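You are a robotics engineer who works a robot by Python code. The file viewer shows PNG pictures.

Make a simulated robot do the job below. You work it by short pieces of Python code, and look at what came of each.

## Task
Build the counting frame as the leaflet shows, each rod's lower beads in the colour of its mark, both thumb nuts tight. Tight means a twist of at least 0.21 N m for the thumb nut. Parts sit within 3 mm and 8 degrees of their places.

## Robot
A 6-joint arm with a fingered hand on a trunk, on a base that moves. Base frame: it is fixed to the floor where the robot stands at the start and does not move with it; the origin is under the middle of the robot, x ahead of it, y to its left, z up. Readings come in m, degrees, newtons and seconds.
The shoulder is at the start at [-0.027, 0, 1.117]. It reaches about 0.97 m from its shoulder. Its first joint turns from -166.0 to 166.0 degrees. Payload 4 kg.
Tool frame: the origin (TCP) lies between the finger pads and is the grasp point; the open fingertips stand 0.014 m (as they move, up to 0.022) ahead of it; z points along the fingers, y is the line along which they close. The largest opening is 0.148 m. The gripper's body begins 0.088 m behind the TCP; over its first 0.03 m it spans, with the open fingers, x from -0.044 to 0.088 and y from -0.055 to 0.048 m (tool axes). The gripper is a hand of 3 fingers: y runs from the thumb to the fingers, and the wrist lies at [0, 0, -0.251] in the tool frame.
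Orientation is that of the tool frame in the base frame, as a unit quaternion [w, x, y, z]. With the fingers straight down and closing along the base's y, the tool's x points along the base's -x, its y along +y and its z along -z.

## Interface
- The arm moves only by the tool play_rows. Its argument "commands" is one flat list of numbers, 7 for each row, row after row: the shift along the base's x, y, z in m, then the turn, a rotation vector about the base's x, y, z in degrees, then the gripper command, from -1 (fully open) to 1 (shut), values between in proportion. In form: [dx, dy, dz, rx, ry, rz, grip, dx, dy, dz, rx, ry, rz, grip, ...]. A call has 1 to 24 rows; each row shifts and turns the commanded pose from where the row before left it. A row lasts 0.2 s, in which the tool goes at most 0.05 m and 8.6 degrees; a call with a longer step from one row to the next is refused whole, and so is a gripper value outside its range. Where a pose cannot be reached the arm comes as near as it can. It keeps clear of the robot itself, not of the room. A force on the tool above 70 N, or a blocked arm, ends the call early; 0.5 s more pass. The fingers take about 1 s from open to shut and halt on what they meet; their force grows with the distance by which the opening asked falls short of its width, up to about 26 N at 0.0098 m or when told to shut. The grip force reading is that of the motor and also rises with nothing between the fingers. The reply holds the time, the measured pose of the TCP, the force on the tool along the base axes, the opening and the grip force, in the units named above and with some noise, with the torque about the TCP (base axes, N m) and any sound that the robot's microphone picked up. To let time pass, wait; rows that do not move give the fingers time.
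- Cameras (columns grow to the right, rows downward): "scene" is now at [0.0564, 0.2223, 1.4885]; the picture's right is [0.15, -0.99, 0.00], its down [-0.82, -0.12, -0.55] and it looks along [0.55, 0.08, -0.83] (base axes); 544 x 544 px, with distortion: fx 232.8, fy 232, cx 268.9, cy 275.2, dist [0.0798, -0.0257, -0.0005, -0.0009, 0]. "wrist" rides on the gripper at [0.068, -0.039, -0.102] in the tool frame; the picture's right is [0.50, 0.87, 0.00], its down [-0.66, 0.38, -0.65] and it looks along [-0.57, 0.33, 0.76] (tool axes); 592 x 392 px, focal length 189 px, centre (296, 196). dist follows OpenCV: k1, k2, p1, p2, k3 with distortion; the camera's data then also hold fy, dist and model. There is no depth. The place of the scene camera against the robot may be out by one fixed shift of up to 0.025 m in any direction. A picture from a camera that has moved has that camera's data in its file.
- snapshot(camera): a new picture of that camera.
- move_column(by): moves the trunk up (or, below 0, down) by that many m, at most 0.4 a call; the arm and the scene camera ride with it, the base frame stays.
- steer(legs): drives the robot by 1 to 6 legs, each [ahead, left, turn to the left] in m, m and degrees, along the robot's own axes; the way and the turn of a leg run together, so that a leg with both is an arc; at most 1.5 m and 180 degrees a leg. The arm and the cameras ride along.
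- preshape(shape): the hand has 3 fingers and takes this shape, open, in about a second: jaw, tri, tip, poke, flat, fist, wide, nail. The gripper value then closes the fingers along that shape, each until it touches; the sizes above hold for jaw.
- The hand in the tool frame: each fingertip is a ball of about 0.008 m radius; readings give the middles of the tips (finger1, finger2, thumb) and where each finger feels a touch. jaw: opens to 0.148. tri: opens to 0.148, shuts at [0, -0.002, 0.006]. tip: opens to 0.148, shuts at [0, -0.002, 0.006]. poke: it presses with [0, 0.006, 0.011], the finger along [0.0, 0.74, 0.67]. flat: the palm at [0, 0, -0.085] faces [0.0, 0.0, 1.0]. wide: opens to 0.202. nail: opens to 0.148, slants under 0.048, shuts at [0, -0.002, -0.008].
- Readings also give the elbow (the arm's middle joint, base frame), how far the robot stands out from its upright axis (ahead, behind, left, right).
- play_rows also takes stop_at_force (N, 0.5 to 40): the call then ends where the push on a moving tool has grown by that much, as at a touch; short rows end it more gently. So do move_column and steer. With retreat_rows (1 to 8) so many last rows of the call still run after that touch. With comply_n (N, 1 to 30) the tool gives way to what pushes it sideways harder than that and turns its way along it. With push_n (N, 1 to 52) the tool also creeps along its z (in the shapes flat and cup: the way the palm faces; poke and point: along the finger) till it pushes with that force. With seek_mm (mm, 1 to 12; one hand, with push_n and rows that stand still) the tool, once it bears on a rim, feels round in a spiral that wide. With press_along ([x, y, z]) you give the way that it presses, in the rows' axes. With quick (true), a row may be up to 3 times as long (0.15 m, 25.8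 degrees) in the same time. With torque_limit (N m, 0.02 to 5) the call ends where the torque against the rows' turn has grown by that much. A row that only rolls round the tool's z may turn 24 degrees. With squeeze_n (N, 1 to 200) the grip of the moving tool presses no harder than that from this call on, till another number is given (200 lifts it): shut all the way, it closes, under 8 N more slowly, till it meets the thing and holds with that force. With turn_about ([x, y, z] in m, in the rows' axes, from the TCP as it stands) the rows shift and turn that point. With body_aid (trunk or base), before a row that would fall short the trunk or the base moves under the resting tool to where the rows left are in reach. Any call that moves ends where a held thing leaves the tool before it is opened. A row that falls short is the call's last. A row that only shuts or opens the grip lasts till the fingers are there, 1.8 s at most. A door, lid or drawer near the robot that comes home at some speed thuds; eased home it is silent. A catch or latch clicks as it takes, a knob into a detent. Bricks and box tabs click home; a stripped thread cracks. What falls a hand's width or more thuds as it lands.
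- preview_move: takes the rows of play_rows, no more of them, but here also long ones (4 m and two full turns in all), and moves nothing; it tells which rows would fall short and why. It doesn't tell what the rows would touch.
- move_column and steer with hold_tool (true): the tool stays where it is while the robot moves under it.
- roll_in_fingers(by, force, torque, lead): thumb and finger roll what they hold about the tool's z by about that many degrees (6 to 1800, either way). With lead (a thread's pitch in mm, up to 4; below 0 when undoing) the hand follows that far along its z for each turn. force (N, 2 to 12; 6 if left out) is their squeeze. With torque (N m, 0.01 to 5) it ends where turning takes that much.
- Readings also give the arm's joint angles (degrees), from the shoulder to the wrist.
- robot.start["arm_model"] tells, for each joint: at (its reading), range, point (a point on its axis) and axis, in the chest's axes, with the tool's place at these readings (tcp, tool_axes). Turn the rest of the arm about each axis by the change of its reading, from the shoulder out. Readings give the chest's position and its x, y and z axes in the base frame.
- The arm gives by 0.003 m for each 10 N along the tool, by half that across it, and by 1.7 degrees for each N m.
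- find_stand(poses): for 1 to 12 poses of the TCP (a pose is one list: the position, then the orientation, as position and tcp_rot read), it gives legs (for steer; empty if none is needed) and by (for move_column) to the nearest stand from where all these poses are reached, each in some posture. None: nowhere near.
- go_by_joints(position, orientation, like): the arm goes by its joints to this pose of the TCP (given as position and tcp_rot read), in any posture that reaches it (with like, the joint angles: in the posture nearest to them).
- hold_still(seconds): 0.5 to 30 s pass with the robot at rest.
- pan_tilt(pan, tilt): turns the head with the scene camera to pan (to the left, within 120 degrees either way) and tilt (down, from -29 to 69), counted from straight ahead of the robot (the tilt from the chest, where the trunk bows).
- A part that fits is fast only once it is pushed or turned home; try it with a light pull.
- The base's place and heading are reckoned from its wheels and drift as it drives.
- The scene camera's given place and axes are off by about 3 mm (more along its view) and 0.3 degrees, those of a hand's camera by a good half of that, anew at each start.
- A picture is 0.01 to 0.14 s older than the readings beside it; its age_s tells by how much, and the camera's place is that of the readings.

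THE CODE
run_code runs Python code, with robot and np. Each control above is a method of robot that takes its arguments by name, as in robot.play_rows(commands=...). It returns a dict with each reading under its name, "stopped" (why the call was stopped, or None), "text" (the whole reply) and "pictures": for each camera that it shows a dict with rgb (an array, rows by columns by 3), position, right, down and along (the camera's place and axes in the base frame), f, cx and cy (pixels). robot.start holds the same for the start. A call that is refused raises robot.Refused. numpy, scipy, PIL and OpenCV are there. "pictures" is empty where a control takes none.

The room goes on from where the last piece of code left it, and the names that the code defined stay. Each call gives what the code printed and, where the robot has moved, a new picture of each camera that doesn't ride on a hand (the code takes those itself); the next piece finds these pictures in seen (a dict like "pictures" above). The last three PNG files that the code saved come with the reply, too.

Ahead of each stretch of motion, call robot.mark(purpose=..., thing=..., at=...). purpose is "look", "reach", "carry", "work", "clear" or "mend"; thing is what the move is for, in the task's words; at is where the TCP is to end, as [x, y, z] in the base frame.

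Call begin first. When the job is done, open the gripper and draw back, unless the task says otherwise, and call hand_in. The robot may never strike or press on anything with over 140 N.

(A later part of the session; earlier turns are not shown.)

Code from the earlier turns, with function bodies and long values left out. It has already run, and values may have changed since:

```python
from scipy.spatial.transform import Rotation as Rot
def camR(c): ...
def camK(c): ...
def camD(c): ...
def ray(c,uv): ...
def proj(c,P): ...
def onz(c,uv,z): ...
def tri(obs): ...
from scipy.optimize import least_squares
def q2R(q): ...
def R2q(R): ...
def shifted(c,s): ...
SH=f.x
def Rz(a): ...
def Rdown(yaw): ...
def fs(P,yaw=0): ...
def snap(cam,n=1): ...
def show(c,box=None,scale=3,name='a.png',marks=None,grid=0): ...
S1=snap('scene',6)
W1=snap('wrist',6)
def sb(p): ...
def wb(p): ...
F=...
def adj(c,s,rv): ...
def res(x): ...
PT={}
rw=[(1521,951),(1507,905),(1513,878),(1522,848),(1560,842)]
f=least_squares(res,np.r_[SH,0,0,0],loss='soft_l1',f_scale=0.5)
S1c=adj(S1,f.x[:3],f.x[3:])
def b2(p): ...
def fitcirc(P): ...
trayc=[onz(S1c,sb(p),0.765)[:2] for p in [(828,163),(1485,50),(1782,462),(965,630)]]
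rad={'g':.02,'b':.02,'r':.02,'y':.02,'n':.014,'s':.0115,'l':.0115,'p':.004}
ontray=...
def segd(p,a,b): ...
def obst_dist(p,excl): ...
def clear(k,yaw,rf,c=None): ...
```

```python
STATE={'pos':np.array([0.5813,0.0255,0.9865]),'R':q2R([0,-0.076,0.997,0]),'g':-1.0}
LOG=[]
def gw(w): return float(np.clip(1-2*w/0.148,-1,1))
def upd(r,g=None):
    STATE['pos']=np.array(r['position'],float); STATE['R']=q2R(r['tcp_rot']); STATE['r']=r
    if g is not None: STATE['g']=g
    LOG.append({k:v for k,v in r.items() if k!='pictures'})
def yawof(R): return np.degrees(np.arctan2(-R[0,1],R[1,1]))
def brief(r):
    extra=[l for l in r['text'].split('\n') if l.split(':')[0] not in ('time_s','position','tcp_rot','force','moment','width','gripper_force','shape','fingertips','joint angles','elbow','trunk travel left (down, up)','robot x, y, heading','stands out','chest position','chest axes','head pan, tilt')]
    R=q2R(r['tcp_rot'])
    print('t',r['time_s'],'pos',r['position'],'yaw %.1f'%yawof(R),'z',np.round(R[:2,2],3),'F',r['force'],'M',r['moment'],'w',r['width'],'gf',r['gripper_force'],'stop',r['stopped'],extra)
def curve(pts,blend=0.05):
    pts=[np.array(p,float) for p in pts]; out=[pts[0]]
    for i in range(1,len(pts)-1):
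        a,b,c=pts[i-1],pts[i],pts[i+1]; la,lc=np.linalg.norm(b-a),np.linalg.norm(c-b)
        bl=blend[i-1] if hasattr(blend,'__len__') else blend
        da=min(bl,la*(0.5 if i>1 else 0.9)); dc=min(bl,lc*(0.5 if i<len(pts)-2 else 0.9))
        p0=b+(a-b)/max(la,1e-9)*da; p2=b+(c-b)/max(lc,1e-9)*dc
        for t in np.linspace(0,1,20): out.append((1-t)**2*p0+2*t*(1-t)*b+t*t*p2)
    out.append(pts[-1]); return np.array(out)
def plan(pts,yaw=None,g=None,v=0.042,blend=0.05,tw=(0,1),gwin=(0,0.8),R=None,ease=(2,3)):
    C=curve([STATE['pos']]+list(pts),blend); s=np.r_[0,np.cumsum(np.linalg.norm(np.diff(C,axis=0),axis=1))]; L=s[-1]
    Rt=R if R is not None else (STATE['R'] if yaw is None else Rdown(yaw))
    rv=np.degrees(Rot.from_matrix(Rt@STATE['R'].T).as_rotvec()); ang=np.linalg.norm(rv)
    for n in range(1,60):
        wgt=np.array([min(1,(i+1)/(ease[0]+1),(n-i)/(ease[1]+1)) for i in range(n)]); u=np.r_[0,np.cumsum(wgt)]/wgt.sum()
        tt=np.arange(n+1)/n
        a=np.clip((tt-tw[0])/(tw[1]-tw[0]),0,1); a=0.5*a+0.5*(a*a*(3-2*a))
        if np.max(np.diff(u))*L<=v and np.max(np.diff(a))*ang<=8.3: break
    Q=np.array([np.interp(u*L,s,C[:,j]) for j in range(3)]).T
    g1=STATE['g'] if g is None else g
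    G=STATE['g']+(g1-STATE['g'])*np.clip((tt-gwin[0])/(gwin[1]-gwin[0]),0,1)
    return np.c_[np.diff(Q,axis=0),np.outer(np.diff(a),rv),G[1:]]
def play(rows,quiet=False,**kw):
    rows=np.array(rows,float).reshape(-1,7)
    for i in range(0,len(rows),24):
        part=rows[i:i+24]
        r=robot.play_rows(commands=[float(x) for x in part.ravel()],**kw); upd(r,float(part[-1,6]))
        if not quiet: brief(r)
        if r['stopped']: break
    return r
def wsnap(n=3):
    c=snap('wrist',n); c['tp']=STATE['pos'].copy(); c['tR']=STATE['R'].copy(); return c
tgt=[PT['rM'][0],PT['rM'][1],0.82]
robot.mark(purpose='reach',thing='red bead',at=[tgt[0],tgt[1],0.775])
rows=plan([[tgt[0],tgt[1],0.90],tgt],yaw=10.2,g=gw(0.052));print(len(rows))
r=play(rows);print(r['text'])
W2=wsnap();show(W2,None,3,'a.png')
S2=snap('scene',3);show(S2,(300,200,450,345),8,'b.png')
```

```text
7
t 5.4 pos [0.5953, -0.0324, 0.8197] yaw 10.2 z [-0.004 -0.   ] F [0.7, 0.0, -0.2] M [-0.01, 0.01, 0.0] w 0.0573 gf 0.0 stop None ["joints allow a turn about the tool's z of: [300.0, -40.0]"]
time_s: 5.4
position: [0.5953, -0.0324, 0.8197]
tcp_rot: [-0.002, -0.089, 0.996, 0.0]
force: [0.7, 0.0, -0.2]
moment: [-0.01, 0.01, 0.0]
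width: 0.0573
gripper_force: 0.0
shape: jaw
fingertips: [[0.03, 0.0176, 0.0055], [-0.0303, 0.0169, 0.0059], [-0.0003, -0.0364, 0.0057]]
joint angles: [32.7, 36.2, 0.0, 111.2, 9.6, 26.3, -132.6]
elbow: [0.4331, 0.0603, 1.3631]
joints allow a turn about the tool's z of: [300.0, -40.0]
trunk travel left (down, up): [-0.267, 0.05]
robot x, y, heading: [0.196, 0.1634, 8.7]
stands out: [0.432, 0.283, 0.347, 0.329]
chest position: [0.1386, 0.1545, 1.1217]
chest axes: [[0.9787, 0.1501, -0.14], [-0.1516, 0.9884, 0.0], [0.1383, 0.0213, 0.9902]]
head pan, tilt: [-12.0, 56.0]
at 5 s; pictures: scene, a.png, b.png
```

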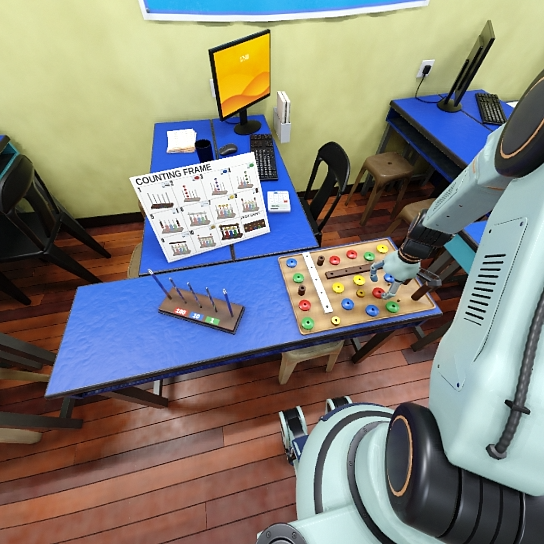

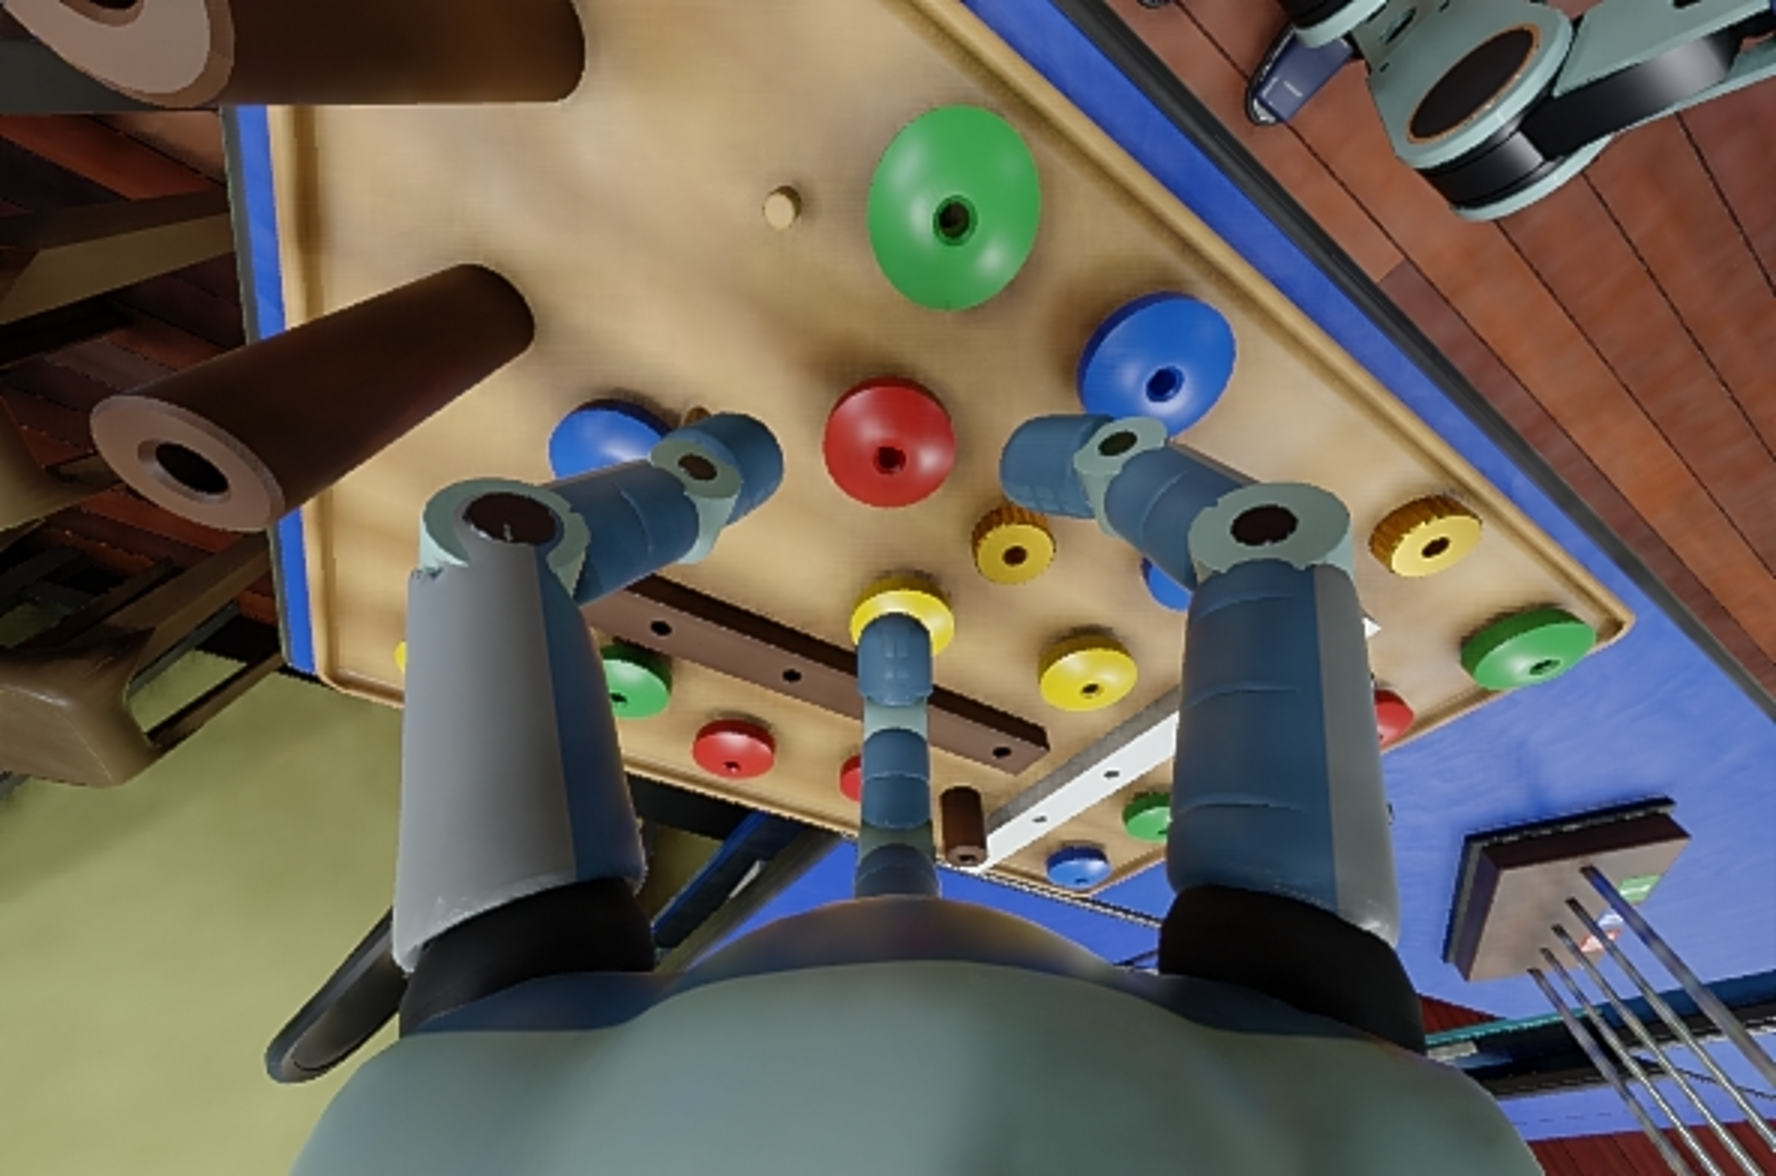

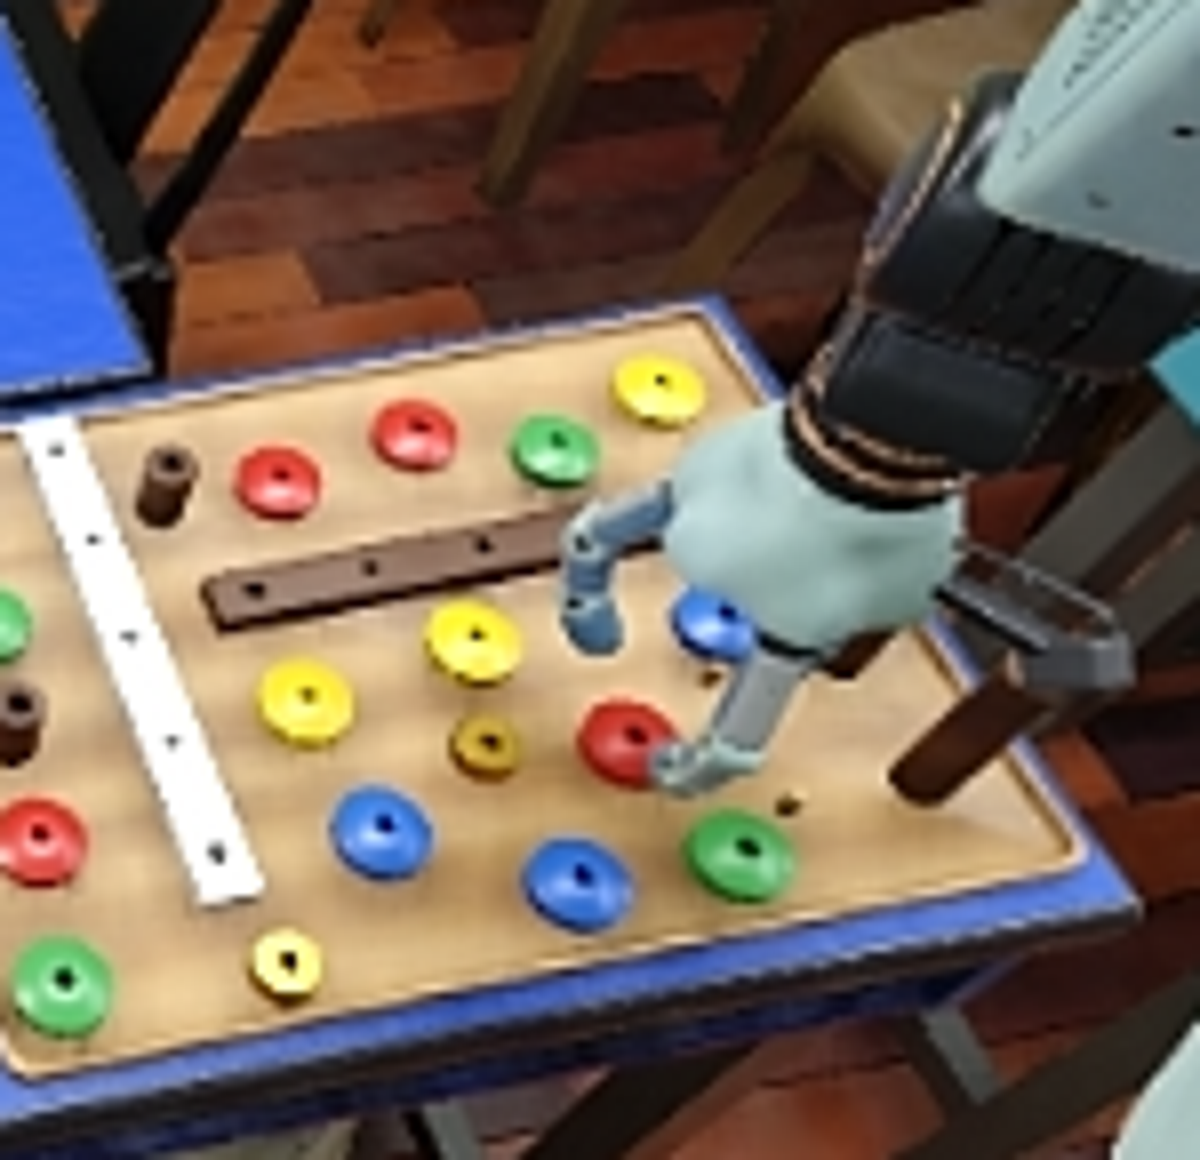

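```python
F2={'gFR':(954,219),'bF':(1163,384),'rM':(888,459),'nM':(1014,555),'nF':(1434,547),'yL':(1090,690),'T1':(1002,751),'T3':(791,675),'T4':(660,628),'lB':(190,469),'gFL':(1543,664),'W2':(1111,774),'W3':(1039,819),'sB':(965,857),'rB2':(732,767)}
for k,p in F2.items():
    s=''
    if k in F: s=tri([(W1,wb(F[k][1])),(W2,wb(p))])
    print(k,PT[k],onz(W2,wb(p),PT[k][2]),s)
# finger pivots
def totool(c,P): return c['tR'].T@(np.array(P)-c['tp'])
o=totool(W2,W2['position']);print('cam in tool',o)
u=np.array([np.cos(np.radians(30)),np.sin(np.radians(30)),0]);n=np.array([u[1],-u[0],0])
for name,p,off in [('distal',(1117,443),.009),('middle',(1263,523),.010),('tipinner',(1002,465),0),('midouter',(1350,520),.010),('distouter',(1168,440),.009)]:
    d=W2['tR'].T@ray(W2,wb(p));t=(off-o@n)/(d@n);P=o+t*d;print(name,P@u,P[2])
tp=W2['tp']+np.array(r['fingertips'])@W2['tR'].T
show(W2,(190,100,410,250),8,'a.png',marks=proj(W2,tp))
show(W2,(460,250,580,380),9,'b.png')
```

```text
gFR [ 0.5411 -0.0588  0.7739] [ 0.5407 -0.0591  0.7739] (array([ 0.541 , -0.0589,  0.7729]), [array([ 0.1, -0.2]), array([-0.2,  0.3])])
bF [0.531  0.01   0.7746] [0.5313 0.0089 0.7746] (array([0.531 , 0.01  , 0.7728]), [array([-0.1,  0.2]), array([ 0.3, -0.3])])
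rM [ 0.5949 -0.0314  0.7739] [ 0.5952 -0.0321  0.7739] (array([ 0.5957, -0.0314,  0.7721]), [array([-0.1,  0.1]), array([ 0.2, -0.1])])
nM [0.5974 0.0273 0.7704] [0.5963 0.0248 0.7704] (array([0.5981, 0.0279, 0.7661]), [array([ 0., -0.]), array([-0.,  0.])])
nF [0.5027 0.1336 0.7694] [0.5029 0.1311 0.7694] (array([0.5024, 0.135 , 0.7666]), [array([ 0.1, -0.1]), array([-0.1,  0.1])])
yL [0.6216 0.0997 0.7736] [0.6215 0.0994 0.7736] (array([0.6219, 0.1   , 0.7731]), [array([ 0., -0.]), array([-0.1,  0. ])])
T1 [0.6792 0.1102 0.7717] [0.6766 0.1071 0.7717] (array([0.6808, 0.1121, 0.7677]), [array([ 0.2, -0.1]), array([-0.3,  0.1])])
T3 [0.6972 0.0031 0.7721] [0.6949 0.0011 0.7721] (array([0.6993, 0.0034, 0.7679]), [array([-0.,  0.]), array([ 0., -0.])])
T4 [ 0.7053 -0.0502  0.7726] [ 0.7037 -0.0514  0.7726] (array([ 0.7075, -0.0506,  0.7691]), [array([-0.1, -0. ]), array([ 0.1, -0. ])])
lB [ 0.6394 -0.1385  0.8443] [ 0.6382 -0.1379  0.8443] (array([ 0.6401, -0.139 ,  0.8428]), [array([0.2, 0.1]), array([-0.5, -0.2])])
gFL [0.4977 0.2241 0.7742] [0.4964 0.2213 0.7742] 
W2 [0.6048 0.1607 0.7692] [0.6574 0.167  0.7692] (array([0.6176, 0.1355, 0.7952]), [array([-12.1,   4.3]), array([18.5, -3.4])])
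W3 [0.6588 0.1695 0.7688] [0.7108 0.1758 0.7688] (array([0.6646, 0.1434, 0.7941]), [array([-10.2,   2.8]), array([14.7, -2.4])])
sB [0.7359 0.1406 0.7932] [0.7331 0.1366 0.7932] (array([0.7385, 0.1426, 0.7897]), [array([ 0., -0.]), array([-0.,  0.])])
rB2 [0.7657 0.0155 0.7748] [0.7654 0.0155 0.7748] (array([0.7659, 0.0156, 0.7746]), [array([ 0.1, -0. ]), array([-0.1,  0. ])])
cam in tool [ 0.0689 -0.0395 -0.1032]
distal 0.05168217183925069 -0.011559915351492242
middle 0.060535034742895316 -0.04385549523928475
tipinner 0.030541567228530655 0.014052869545272517
midouter 0.06770768314789784 -0.048451562758110994
distouter 0.058350343290359256 -0.017116828636025483
at 5 s; pictures: a.png, b.png
```

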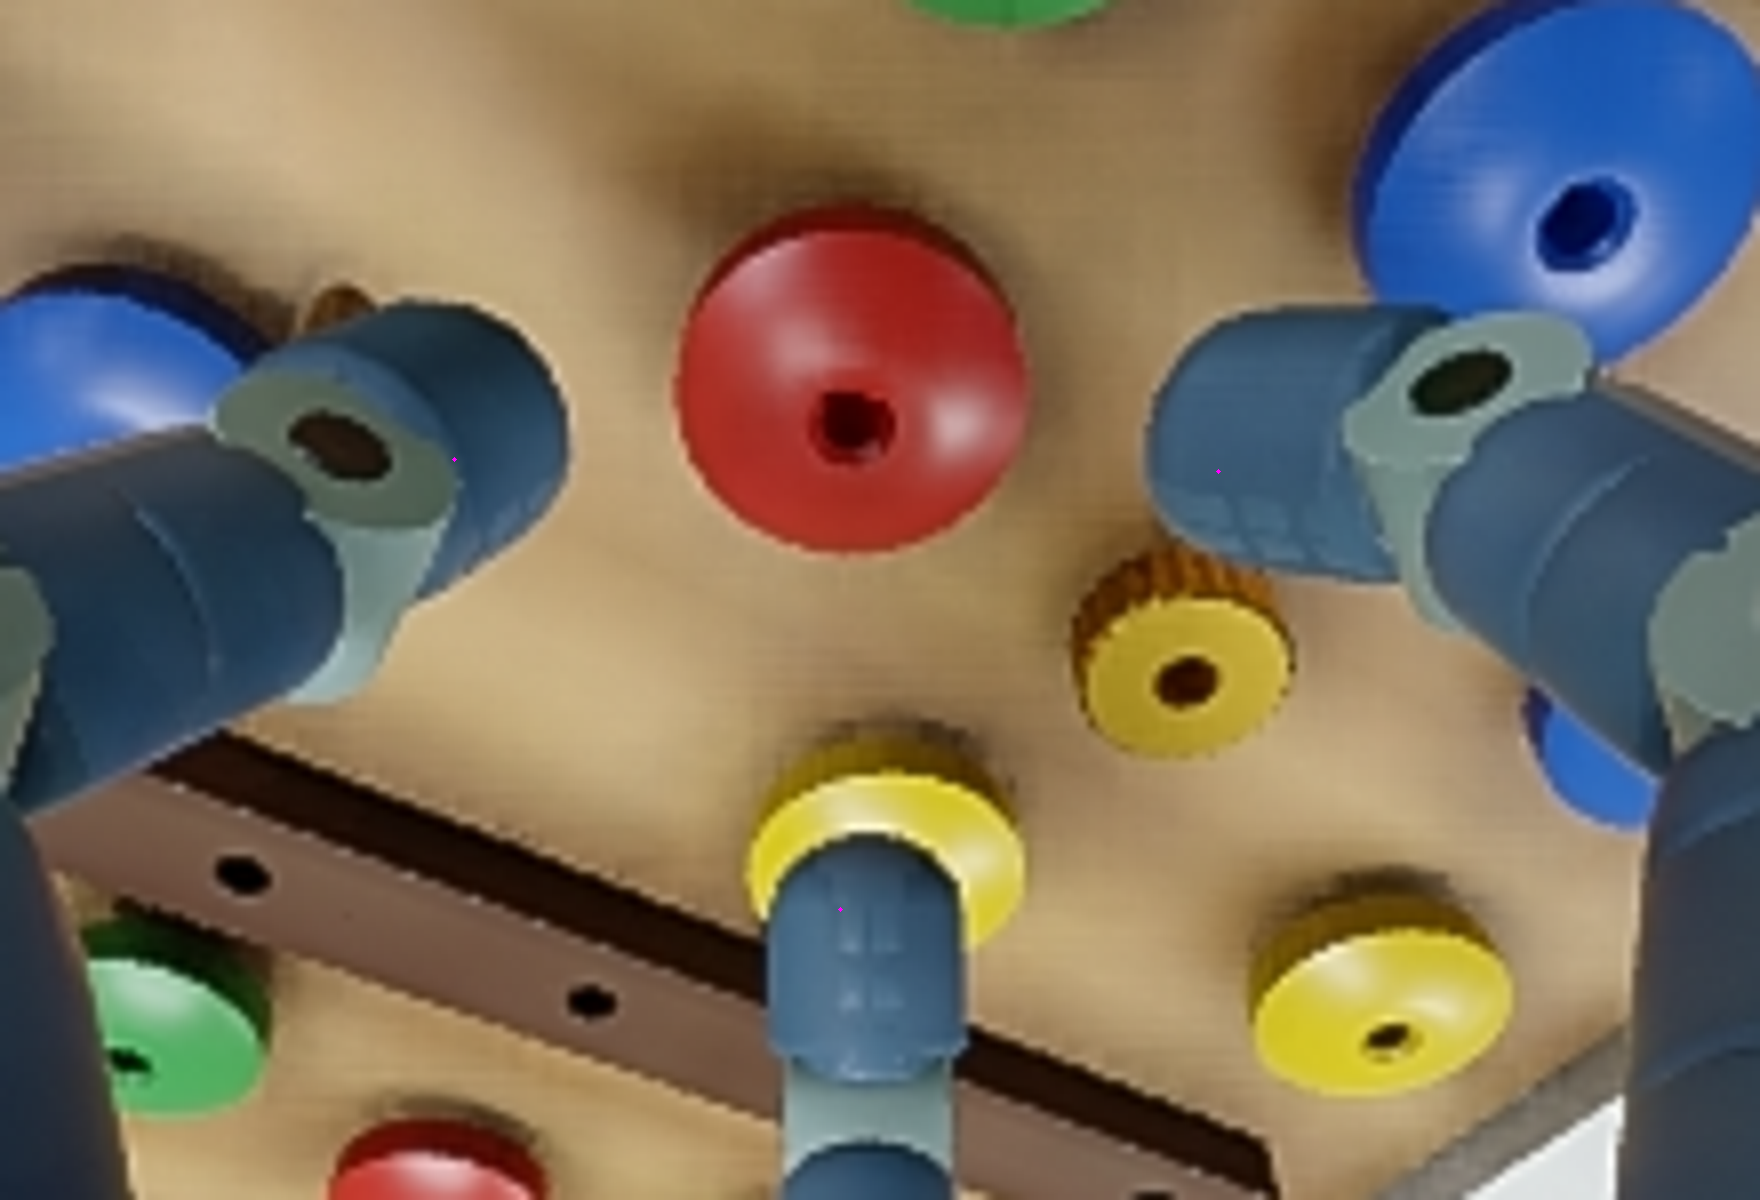

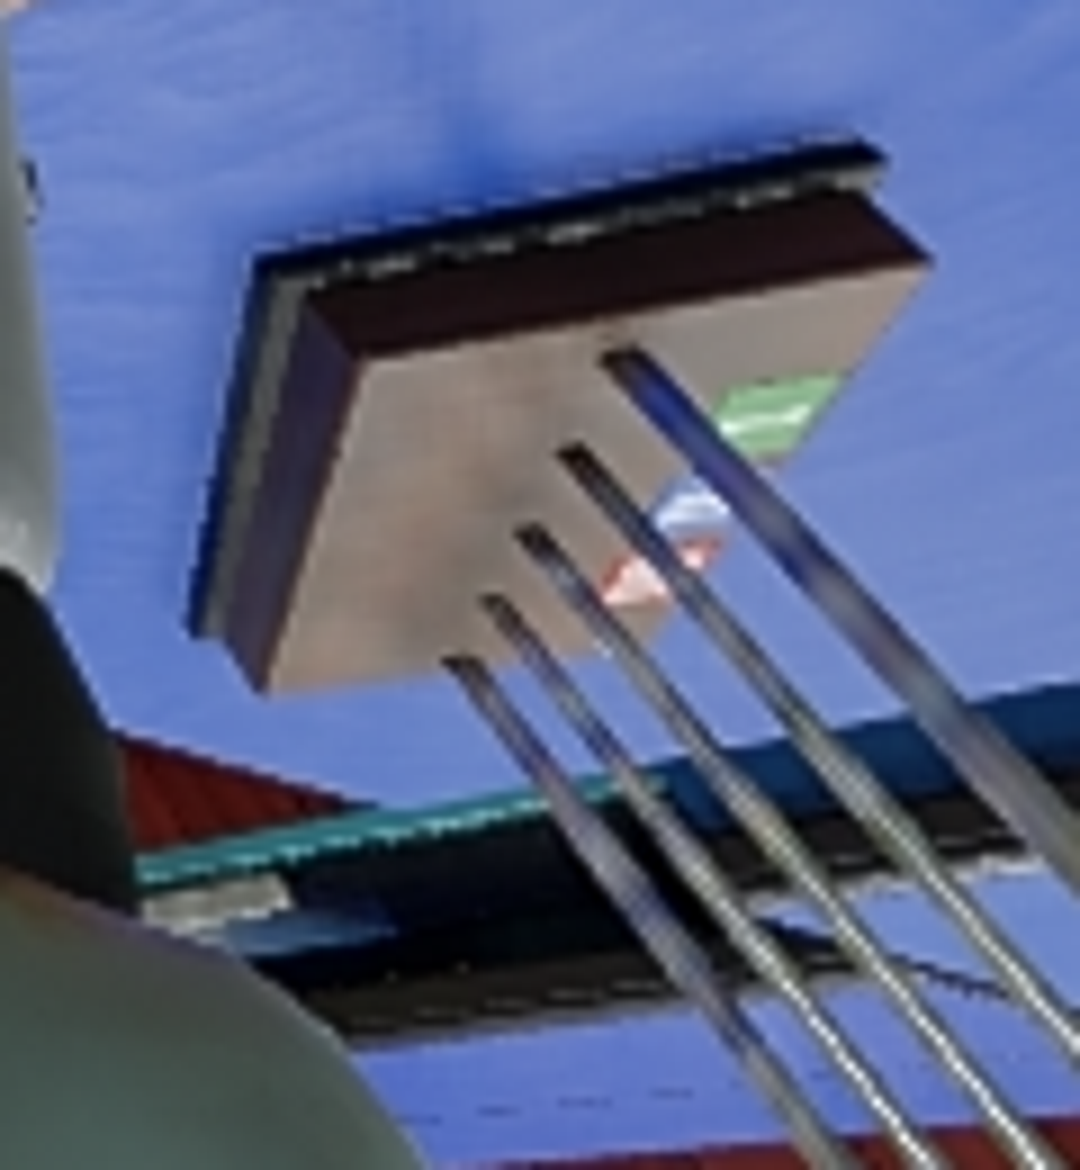

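```python
r=play(plan([[0.5963,-0.0321,0.776]],yaw=10.2,v=0.025,ease=(1,2)))
g=STATE['g']
r=play([[0,0,-0.002,0,0,0,g]]*6,stop_at_force=2.0); print(r['text'])
W3=wsnap();show(W3,(150,80,450,280),6,'a.png')
```

```text
t 6.5 pos [0.5978, -0.0331, 0.784] yaw 10.3 z [ 0.014 -0.025] F [-0.9, -2.0, 24.6] M [-0.77, -0.09, -0.03] w 0.0527 gf 0.1 stop None ['touch: [-, -, [0.0018, -0.034, 0.0131]]', "joints allow a turn about the tool's z of: [300.0, -40.0]"]
t 7.3 pos [0.5982, -0.0326, 0.7868] yaw 10.4 z [ 0.014 -0.025] F [0.7, -1.8, 7.5] M [-0.32, -0.07, 0.01] w 0.0496 gf 0.1 stop stopped in row 1: the force on the tool changed by as much as was asked; the commanded pose now lies on the row's line, as far along as the tool got ['touch: [-, -, [0.0028, -0.0416, 0.0149]]', "joints allow a turn about the tool's z of: [300.0, -40.0]", "stopped in row 1: the force on the tool changed by as much as was asked; the commanded pose now lies on the row's line, as far along as the tool got"]
time_s: 7.3
position: [0.5982, -0.0326, 0.7868]
tcp_rot: [0.006, -0.091, 0.996, -0.013]
force: [0.7, -1.8, 7.5]
moment: [-0.32, -0.07, 0.01]
width: 0.0496
gripper_force: 0.1
shape: jaw
fingertips: [[0.0285, 0.0164, 0.0057], [-0.0293, 0.0168, 0.0062], [-0.0002, -0.0386, 0.0087]]
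touch: [-, -, [0.0028, -0.0416, 0.0149]]
joint angles: [31.9, 40.3, 0.0, 110.9, 9.2, 20.9, -131.8]
elbow: [0.4488, 0.0582, 1.3423]
joints allow a turn about the tool's z of: [300.0, -40.0]
trunk travel left (down, up): [-0.267, 0.049]
robot x, y, heading: [0.1961, 0.1634, 8.7]
stands out: [0.433, 0.283, 0.347, 0.328]
chest position: [0.1377, 0.1538, 1.121]
chest axes: [[0.9787, 0.1501, -0.1398], [-0.1516, 0.9884, -0.0001], [0.1382, 0.0212, 0.9902]]
head pan, tilt: [-12.0, 56.0]
stopped in row 1: the force on the tool changed by as much as was asked; the commanded pose now lies on the row's line, as far along as the tool got
at 7 s; pictures: scene, a.png
```

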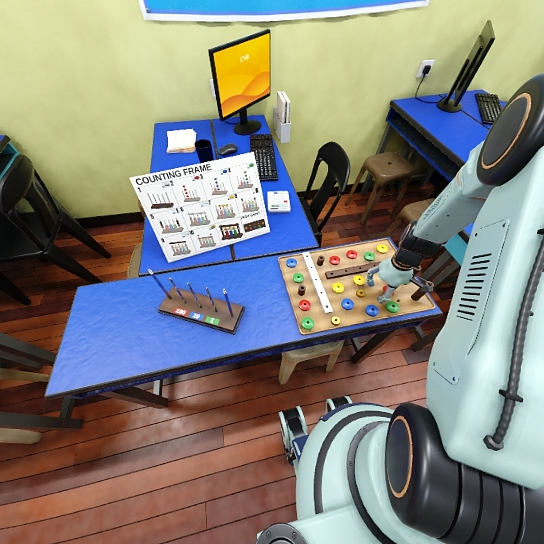

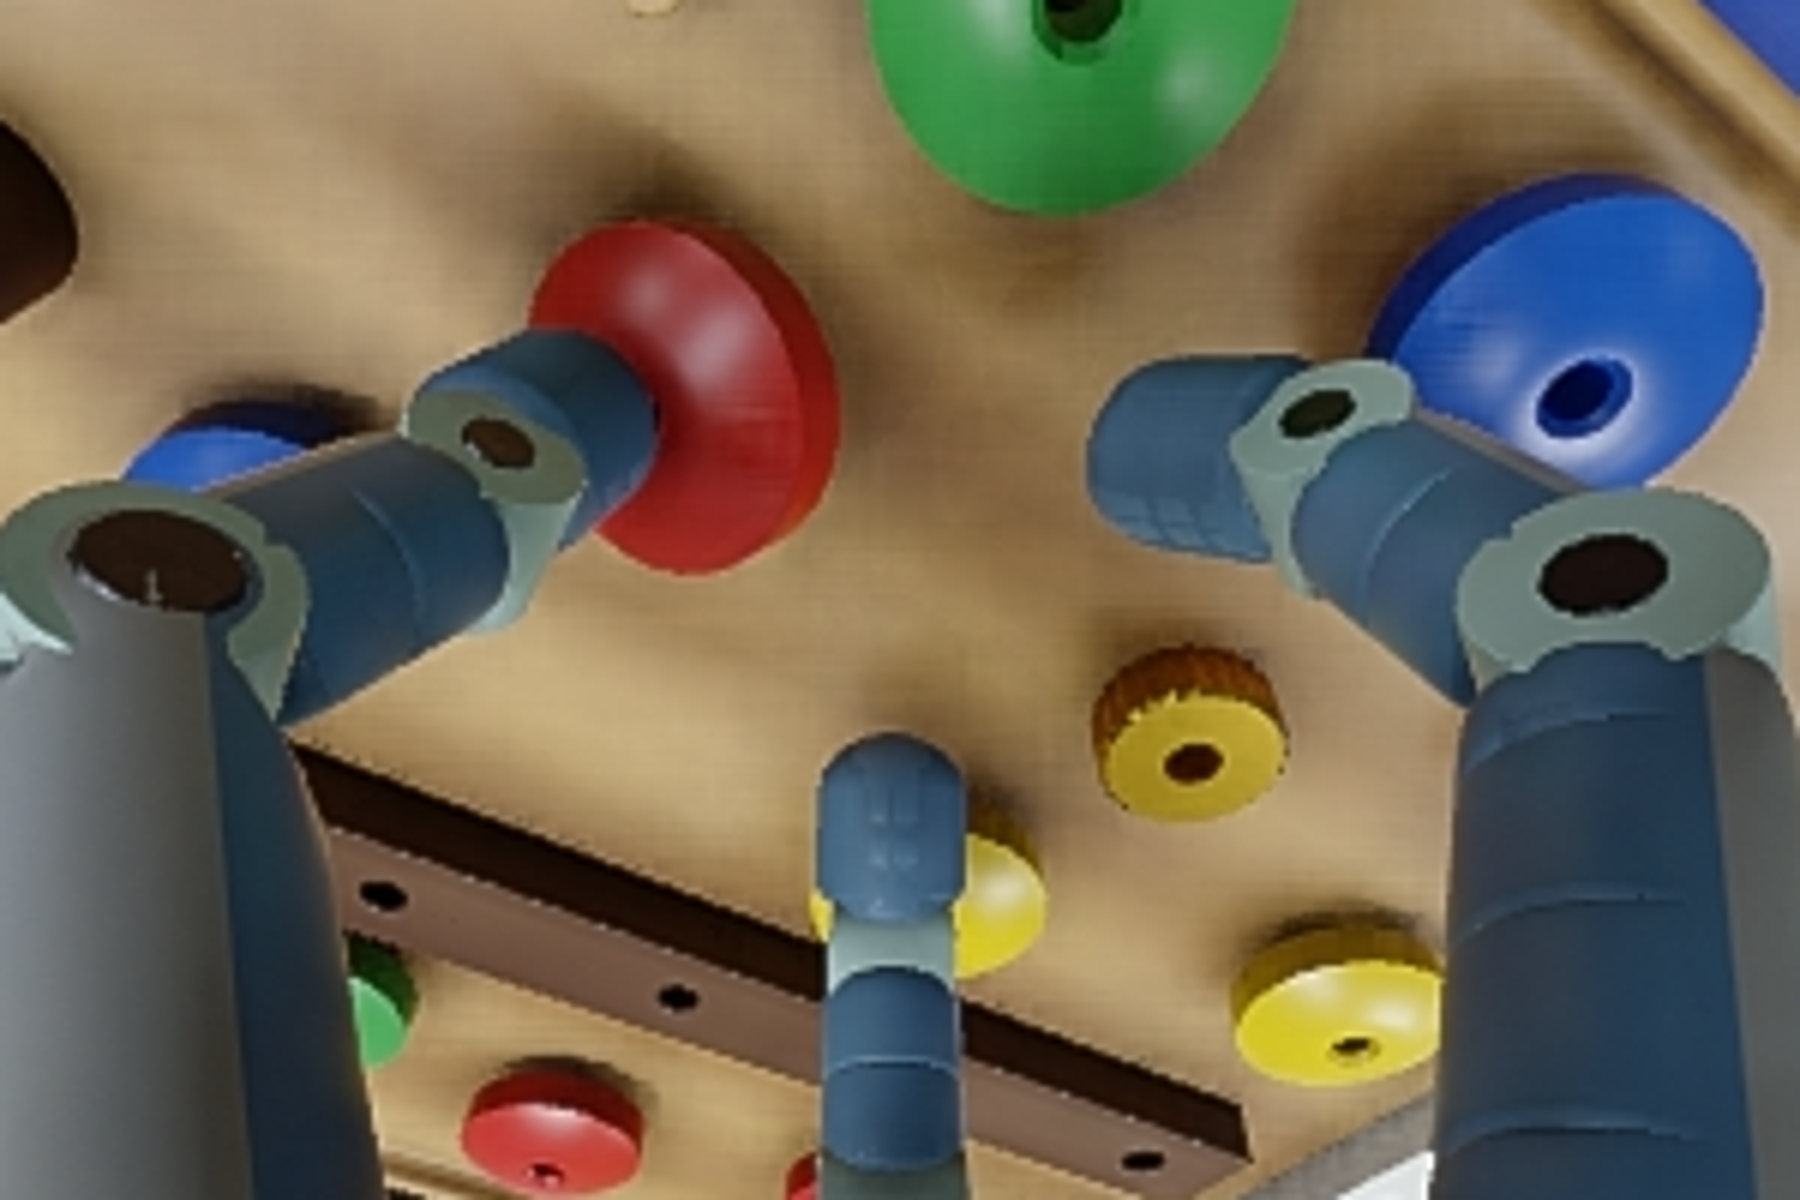

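```python
def c3(p,box=(150,80),s=6): return np.array(box)+np.array(p)/s
print('red now',onz(W3,c3((675,395)),0.765))
print('nut',onz(W3,c3((1194,762)),0.7665),'blue',onz(W3,c3((1583,398)),0.773),'green',onz(W3,c3((1082,8)),0.773),'T3',onz(W3,c3((678,997)),0.768))
sv=dict(STATE); STATE['pos']=W2['tp'];STATE['R']=W2['tR']
print(plan([[0.5963,-0.0321,0.776]],yaw=10.2,v=0.025,ease=(1,2)))
STATE.update(sv)
print(W2['age_s'],W3['age_s'])
for l in LOG: print(l['time_s'],l['position'],l['joint angles'],l['fingertips'],l['chest position'],l['robot x, y, heading'])
show(W3,None,3,'a.png')
S3=snap('scene',2);show(S3,(340,250,430,330),12,'b.png')
```

```text
red now [ 0.6005 -0.0635  0.765 ]
nut [0.5976 0.0276 0.7665] blue [0.5314 0.0102 0.773 ] green [ 0.5416 -0.0581  0.773 ] T3 [0.698  0.0031 0.768 ]
[[ 0.0003  0.0001 -0.0146  0.006  -0.0676 -0.0037  0.2973]
 [ 0.0004  0.0001 -0.0194  0.0083 -0.093  -0.0051  0.2973]
 [ 0.0002  0.0001 -0.0097  0.006  -0.0676 -0.0037  0.2973]]
0.016 0.04
5.4 [0.5953, -0.0324, 0.8197] [32.7, 36.2, 0.0, 111.2, 9.6, 26.3, -132.6] [[0.03, 0.0176, 0.0055], [-0.0303, 0.0169, 0.0059], [-0.0003, -0.0364, 0.0057]] [0.1386, 0.1545, 1.1217] [0.196, 0.1634, 8.7]
6.5 [0.5978, -0.0331, 0.784] [31.9, 40.7, 0.0, 110.8, 9.5, 20.6, -132.0] [[0.0285, 0.0164, 0.0057], [-0.0293, 0.0168, 0.0062], [-0.0003, -0.032, 0.004]] [0.1378, 0.1542, 1.1221] [0.196, 0.1634, 8.7]
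7.3 [0.5982, -0.0326, 0.7868] [31.9, 40.3, 0.0, 110.9, 9.2, 20.9, -131.8] [[0.0285, 0.0164, 0.0057], [-0.0293, 0.0168, 0.0062], [-0.0002, -0.0386, 0.0087]] [0.1377, 0.1538, 1.121] [0.1961, 0.1634, 8.7]
at 7 s; pictures: a.png, b.png
```

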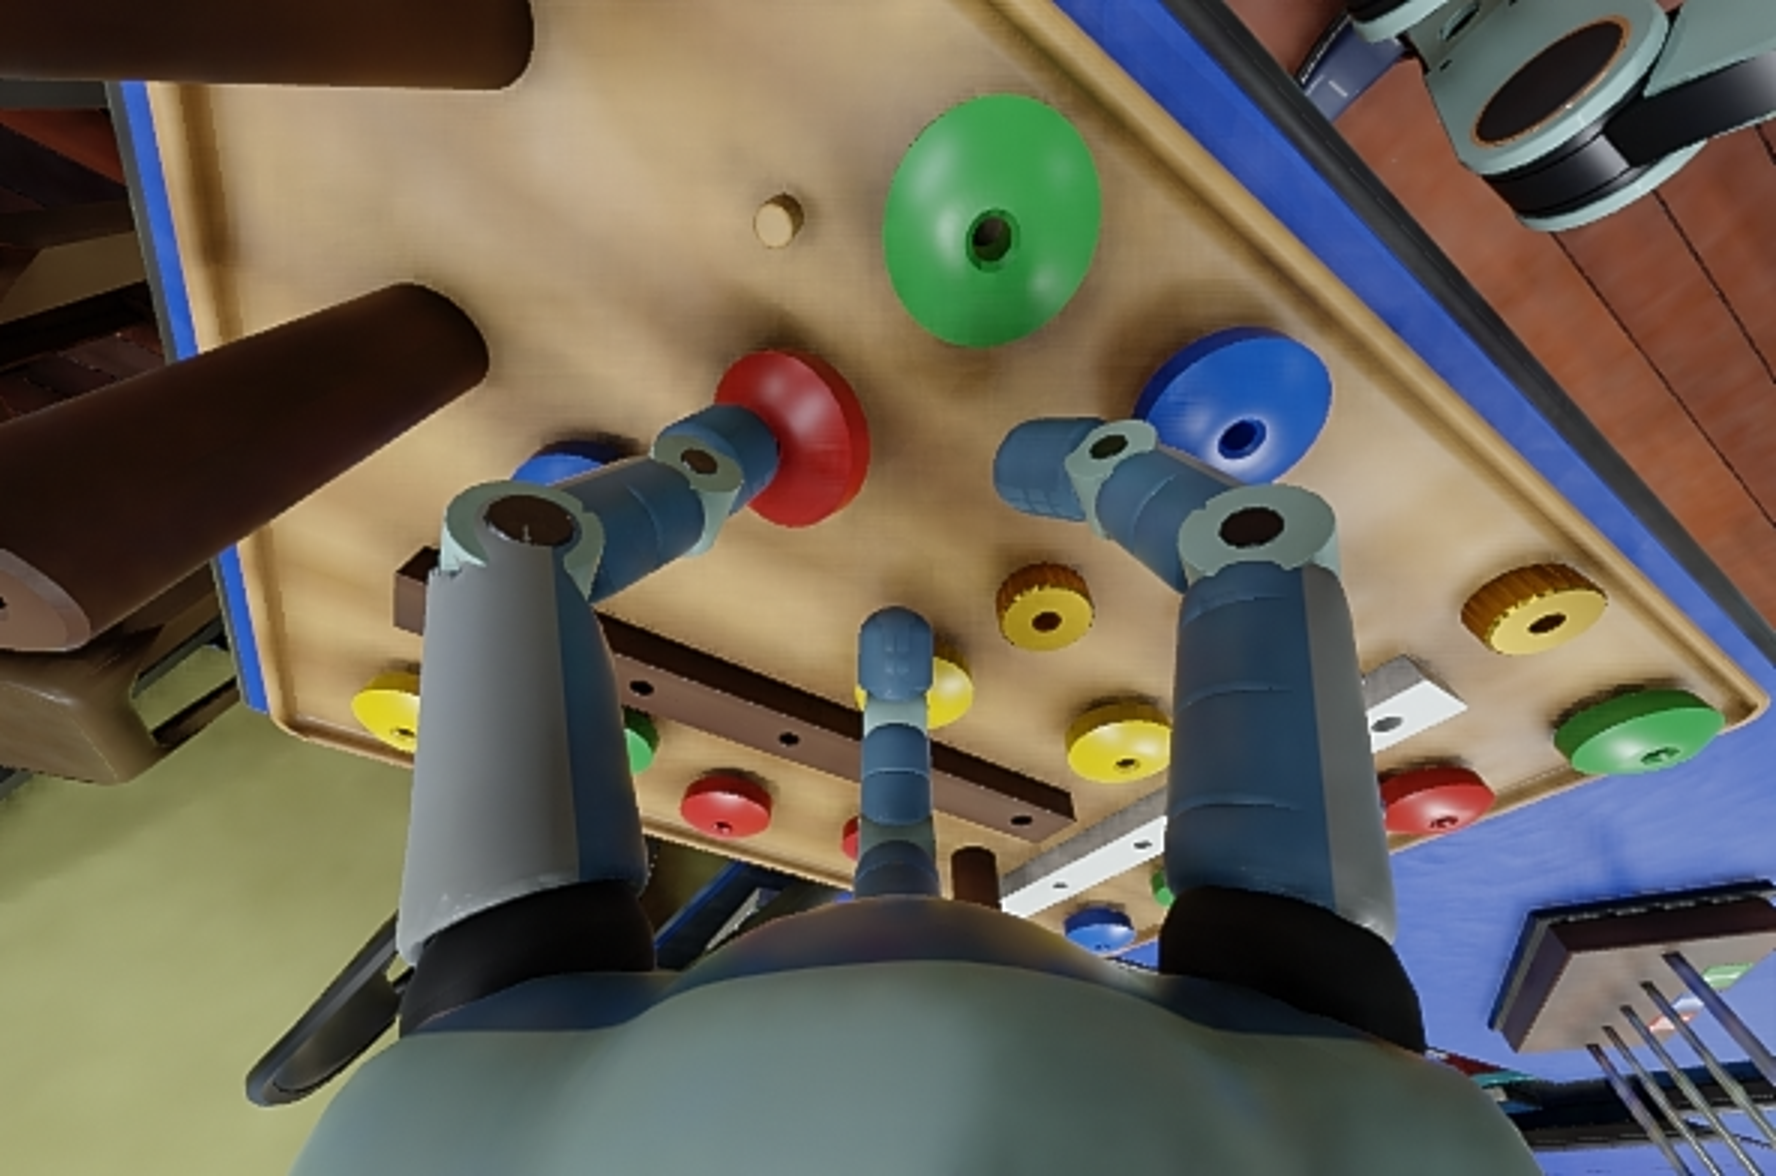

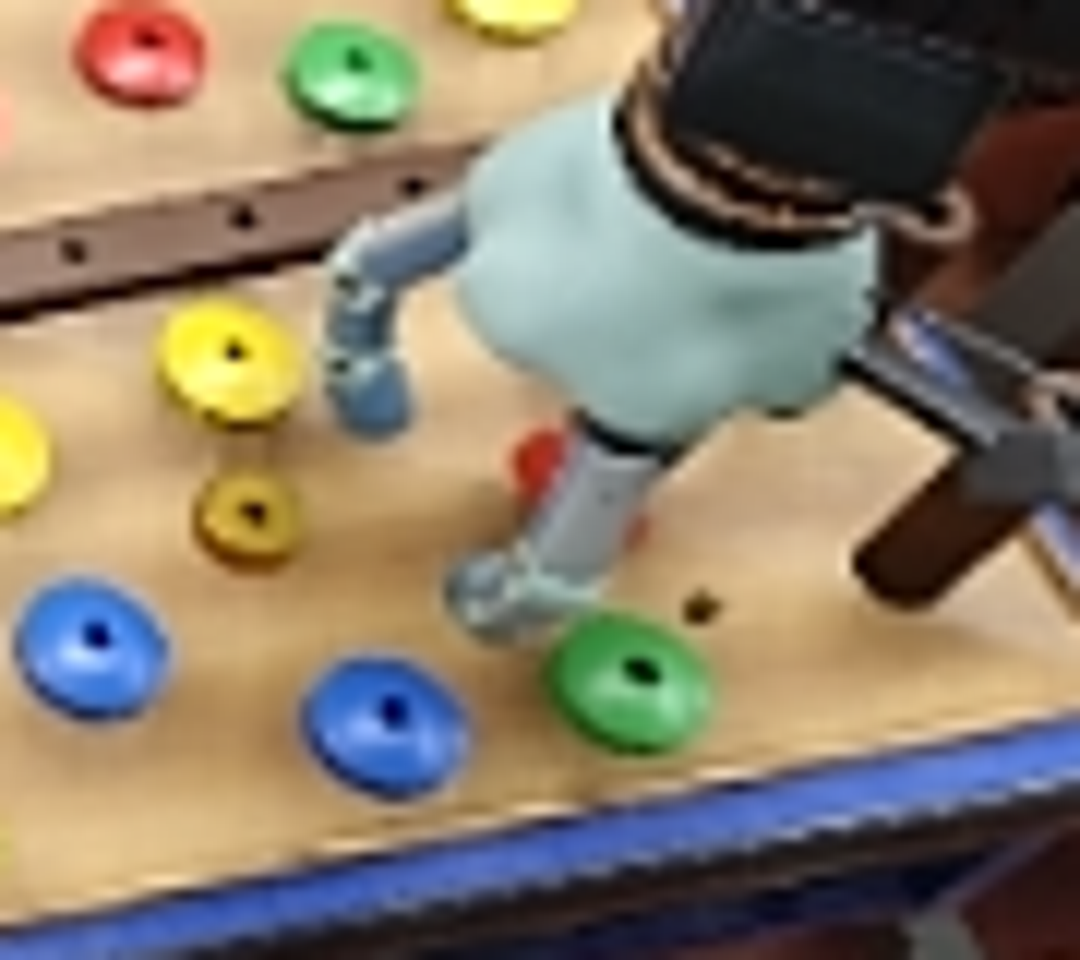

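```python
robot.mark(purpose='mend',thing='red bead',at=[0.598,-0.033,0.805])
r=play(plan([[0.5982,-0.0326,0.805]],yaw=10.2,v=0.01,ease=(1,1)))
W4=wsnap();show(W4,(150,60,450,260),6,'a.png')
```

```text
t 8.2 pos [0.5957, -0.0309, 0.8033] yaw 10.1 z [-0.006  0.028] F [-0.5, -0.4, -0.7] M [0.02, 0.0, 0.02] w 0.0502 gf 0.2 stop None ["joints allow a turn about the tool's z of: [300.0, -30.0]"]
at 8 s; pictures: scene, a.png
```

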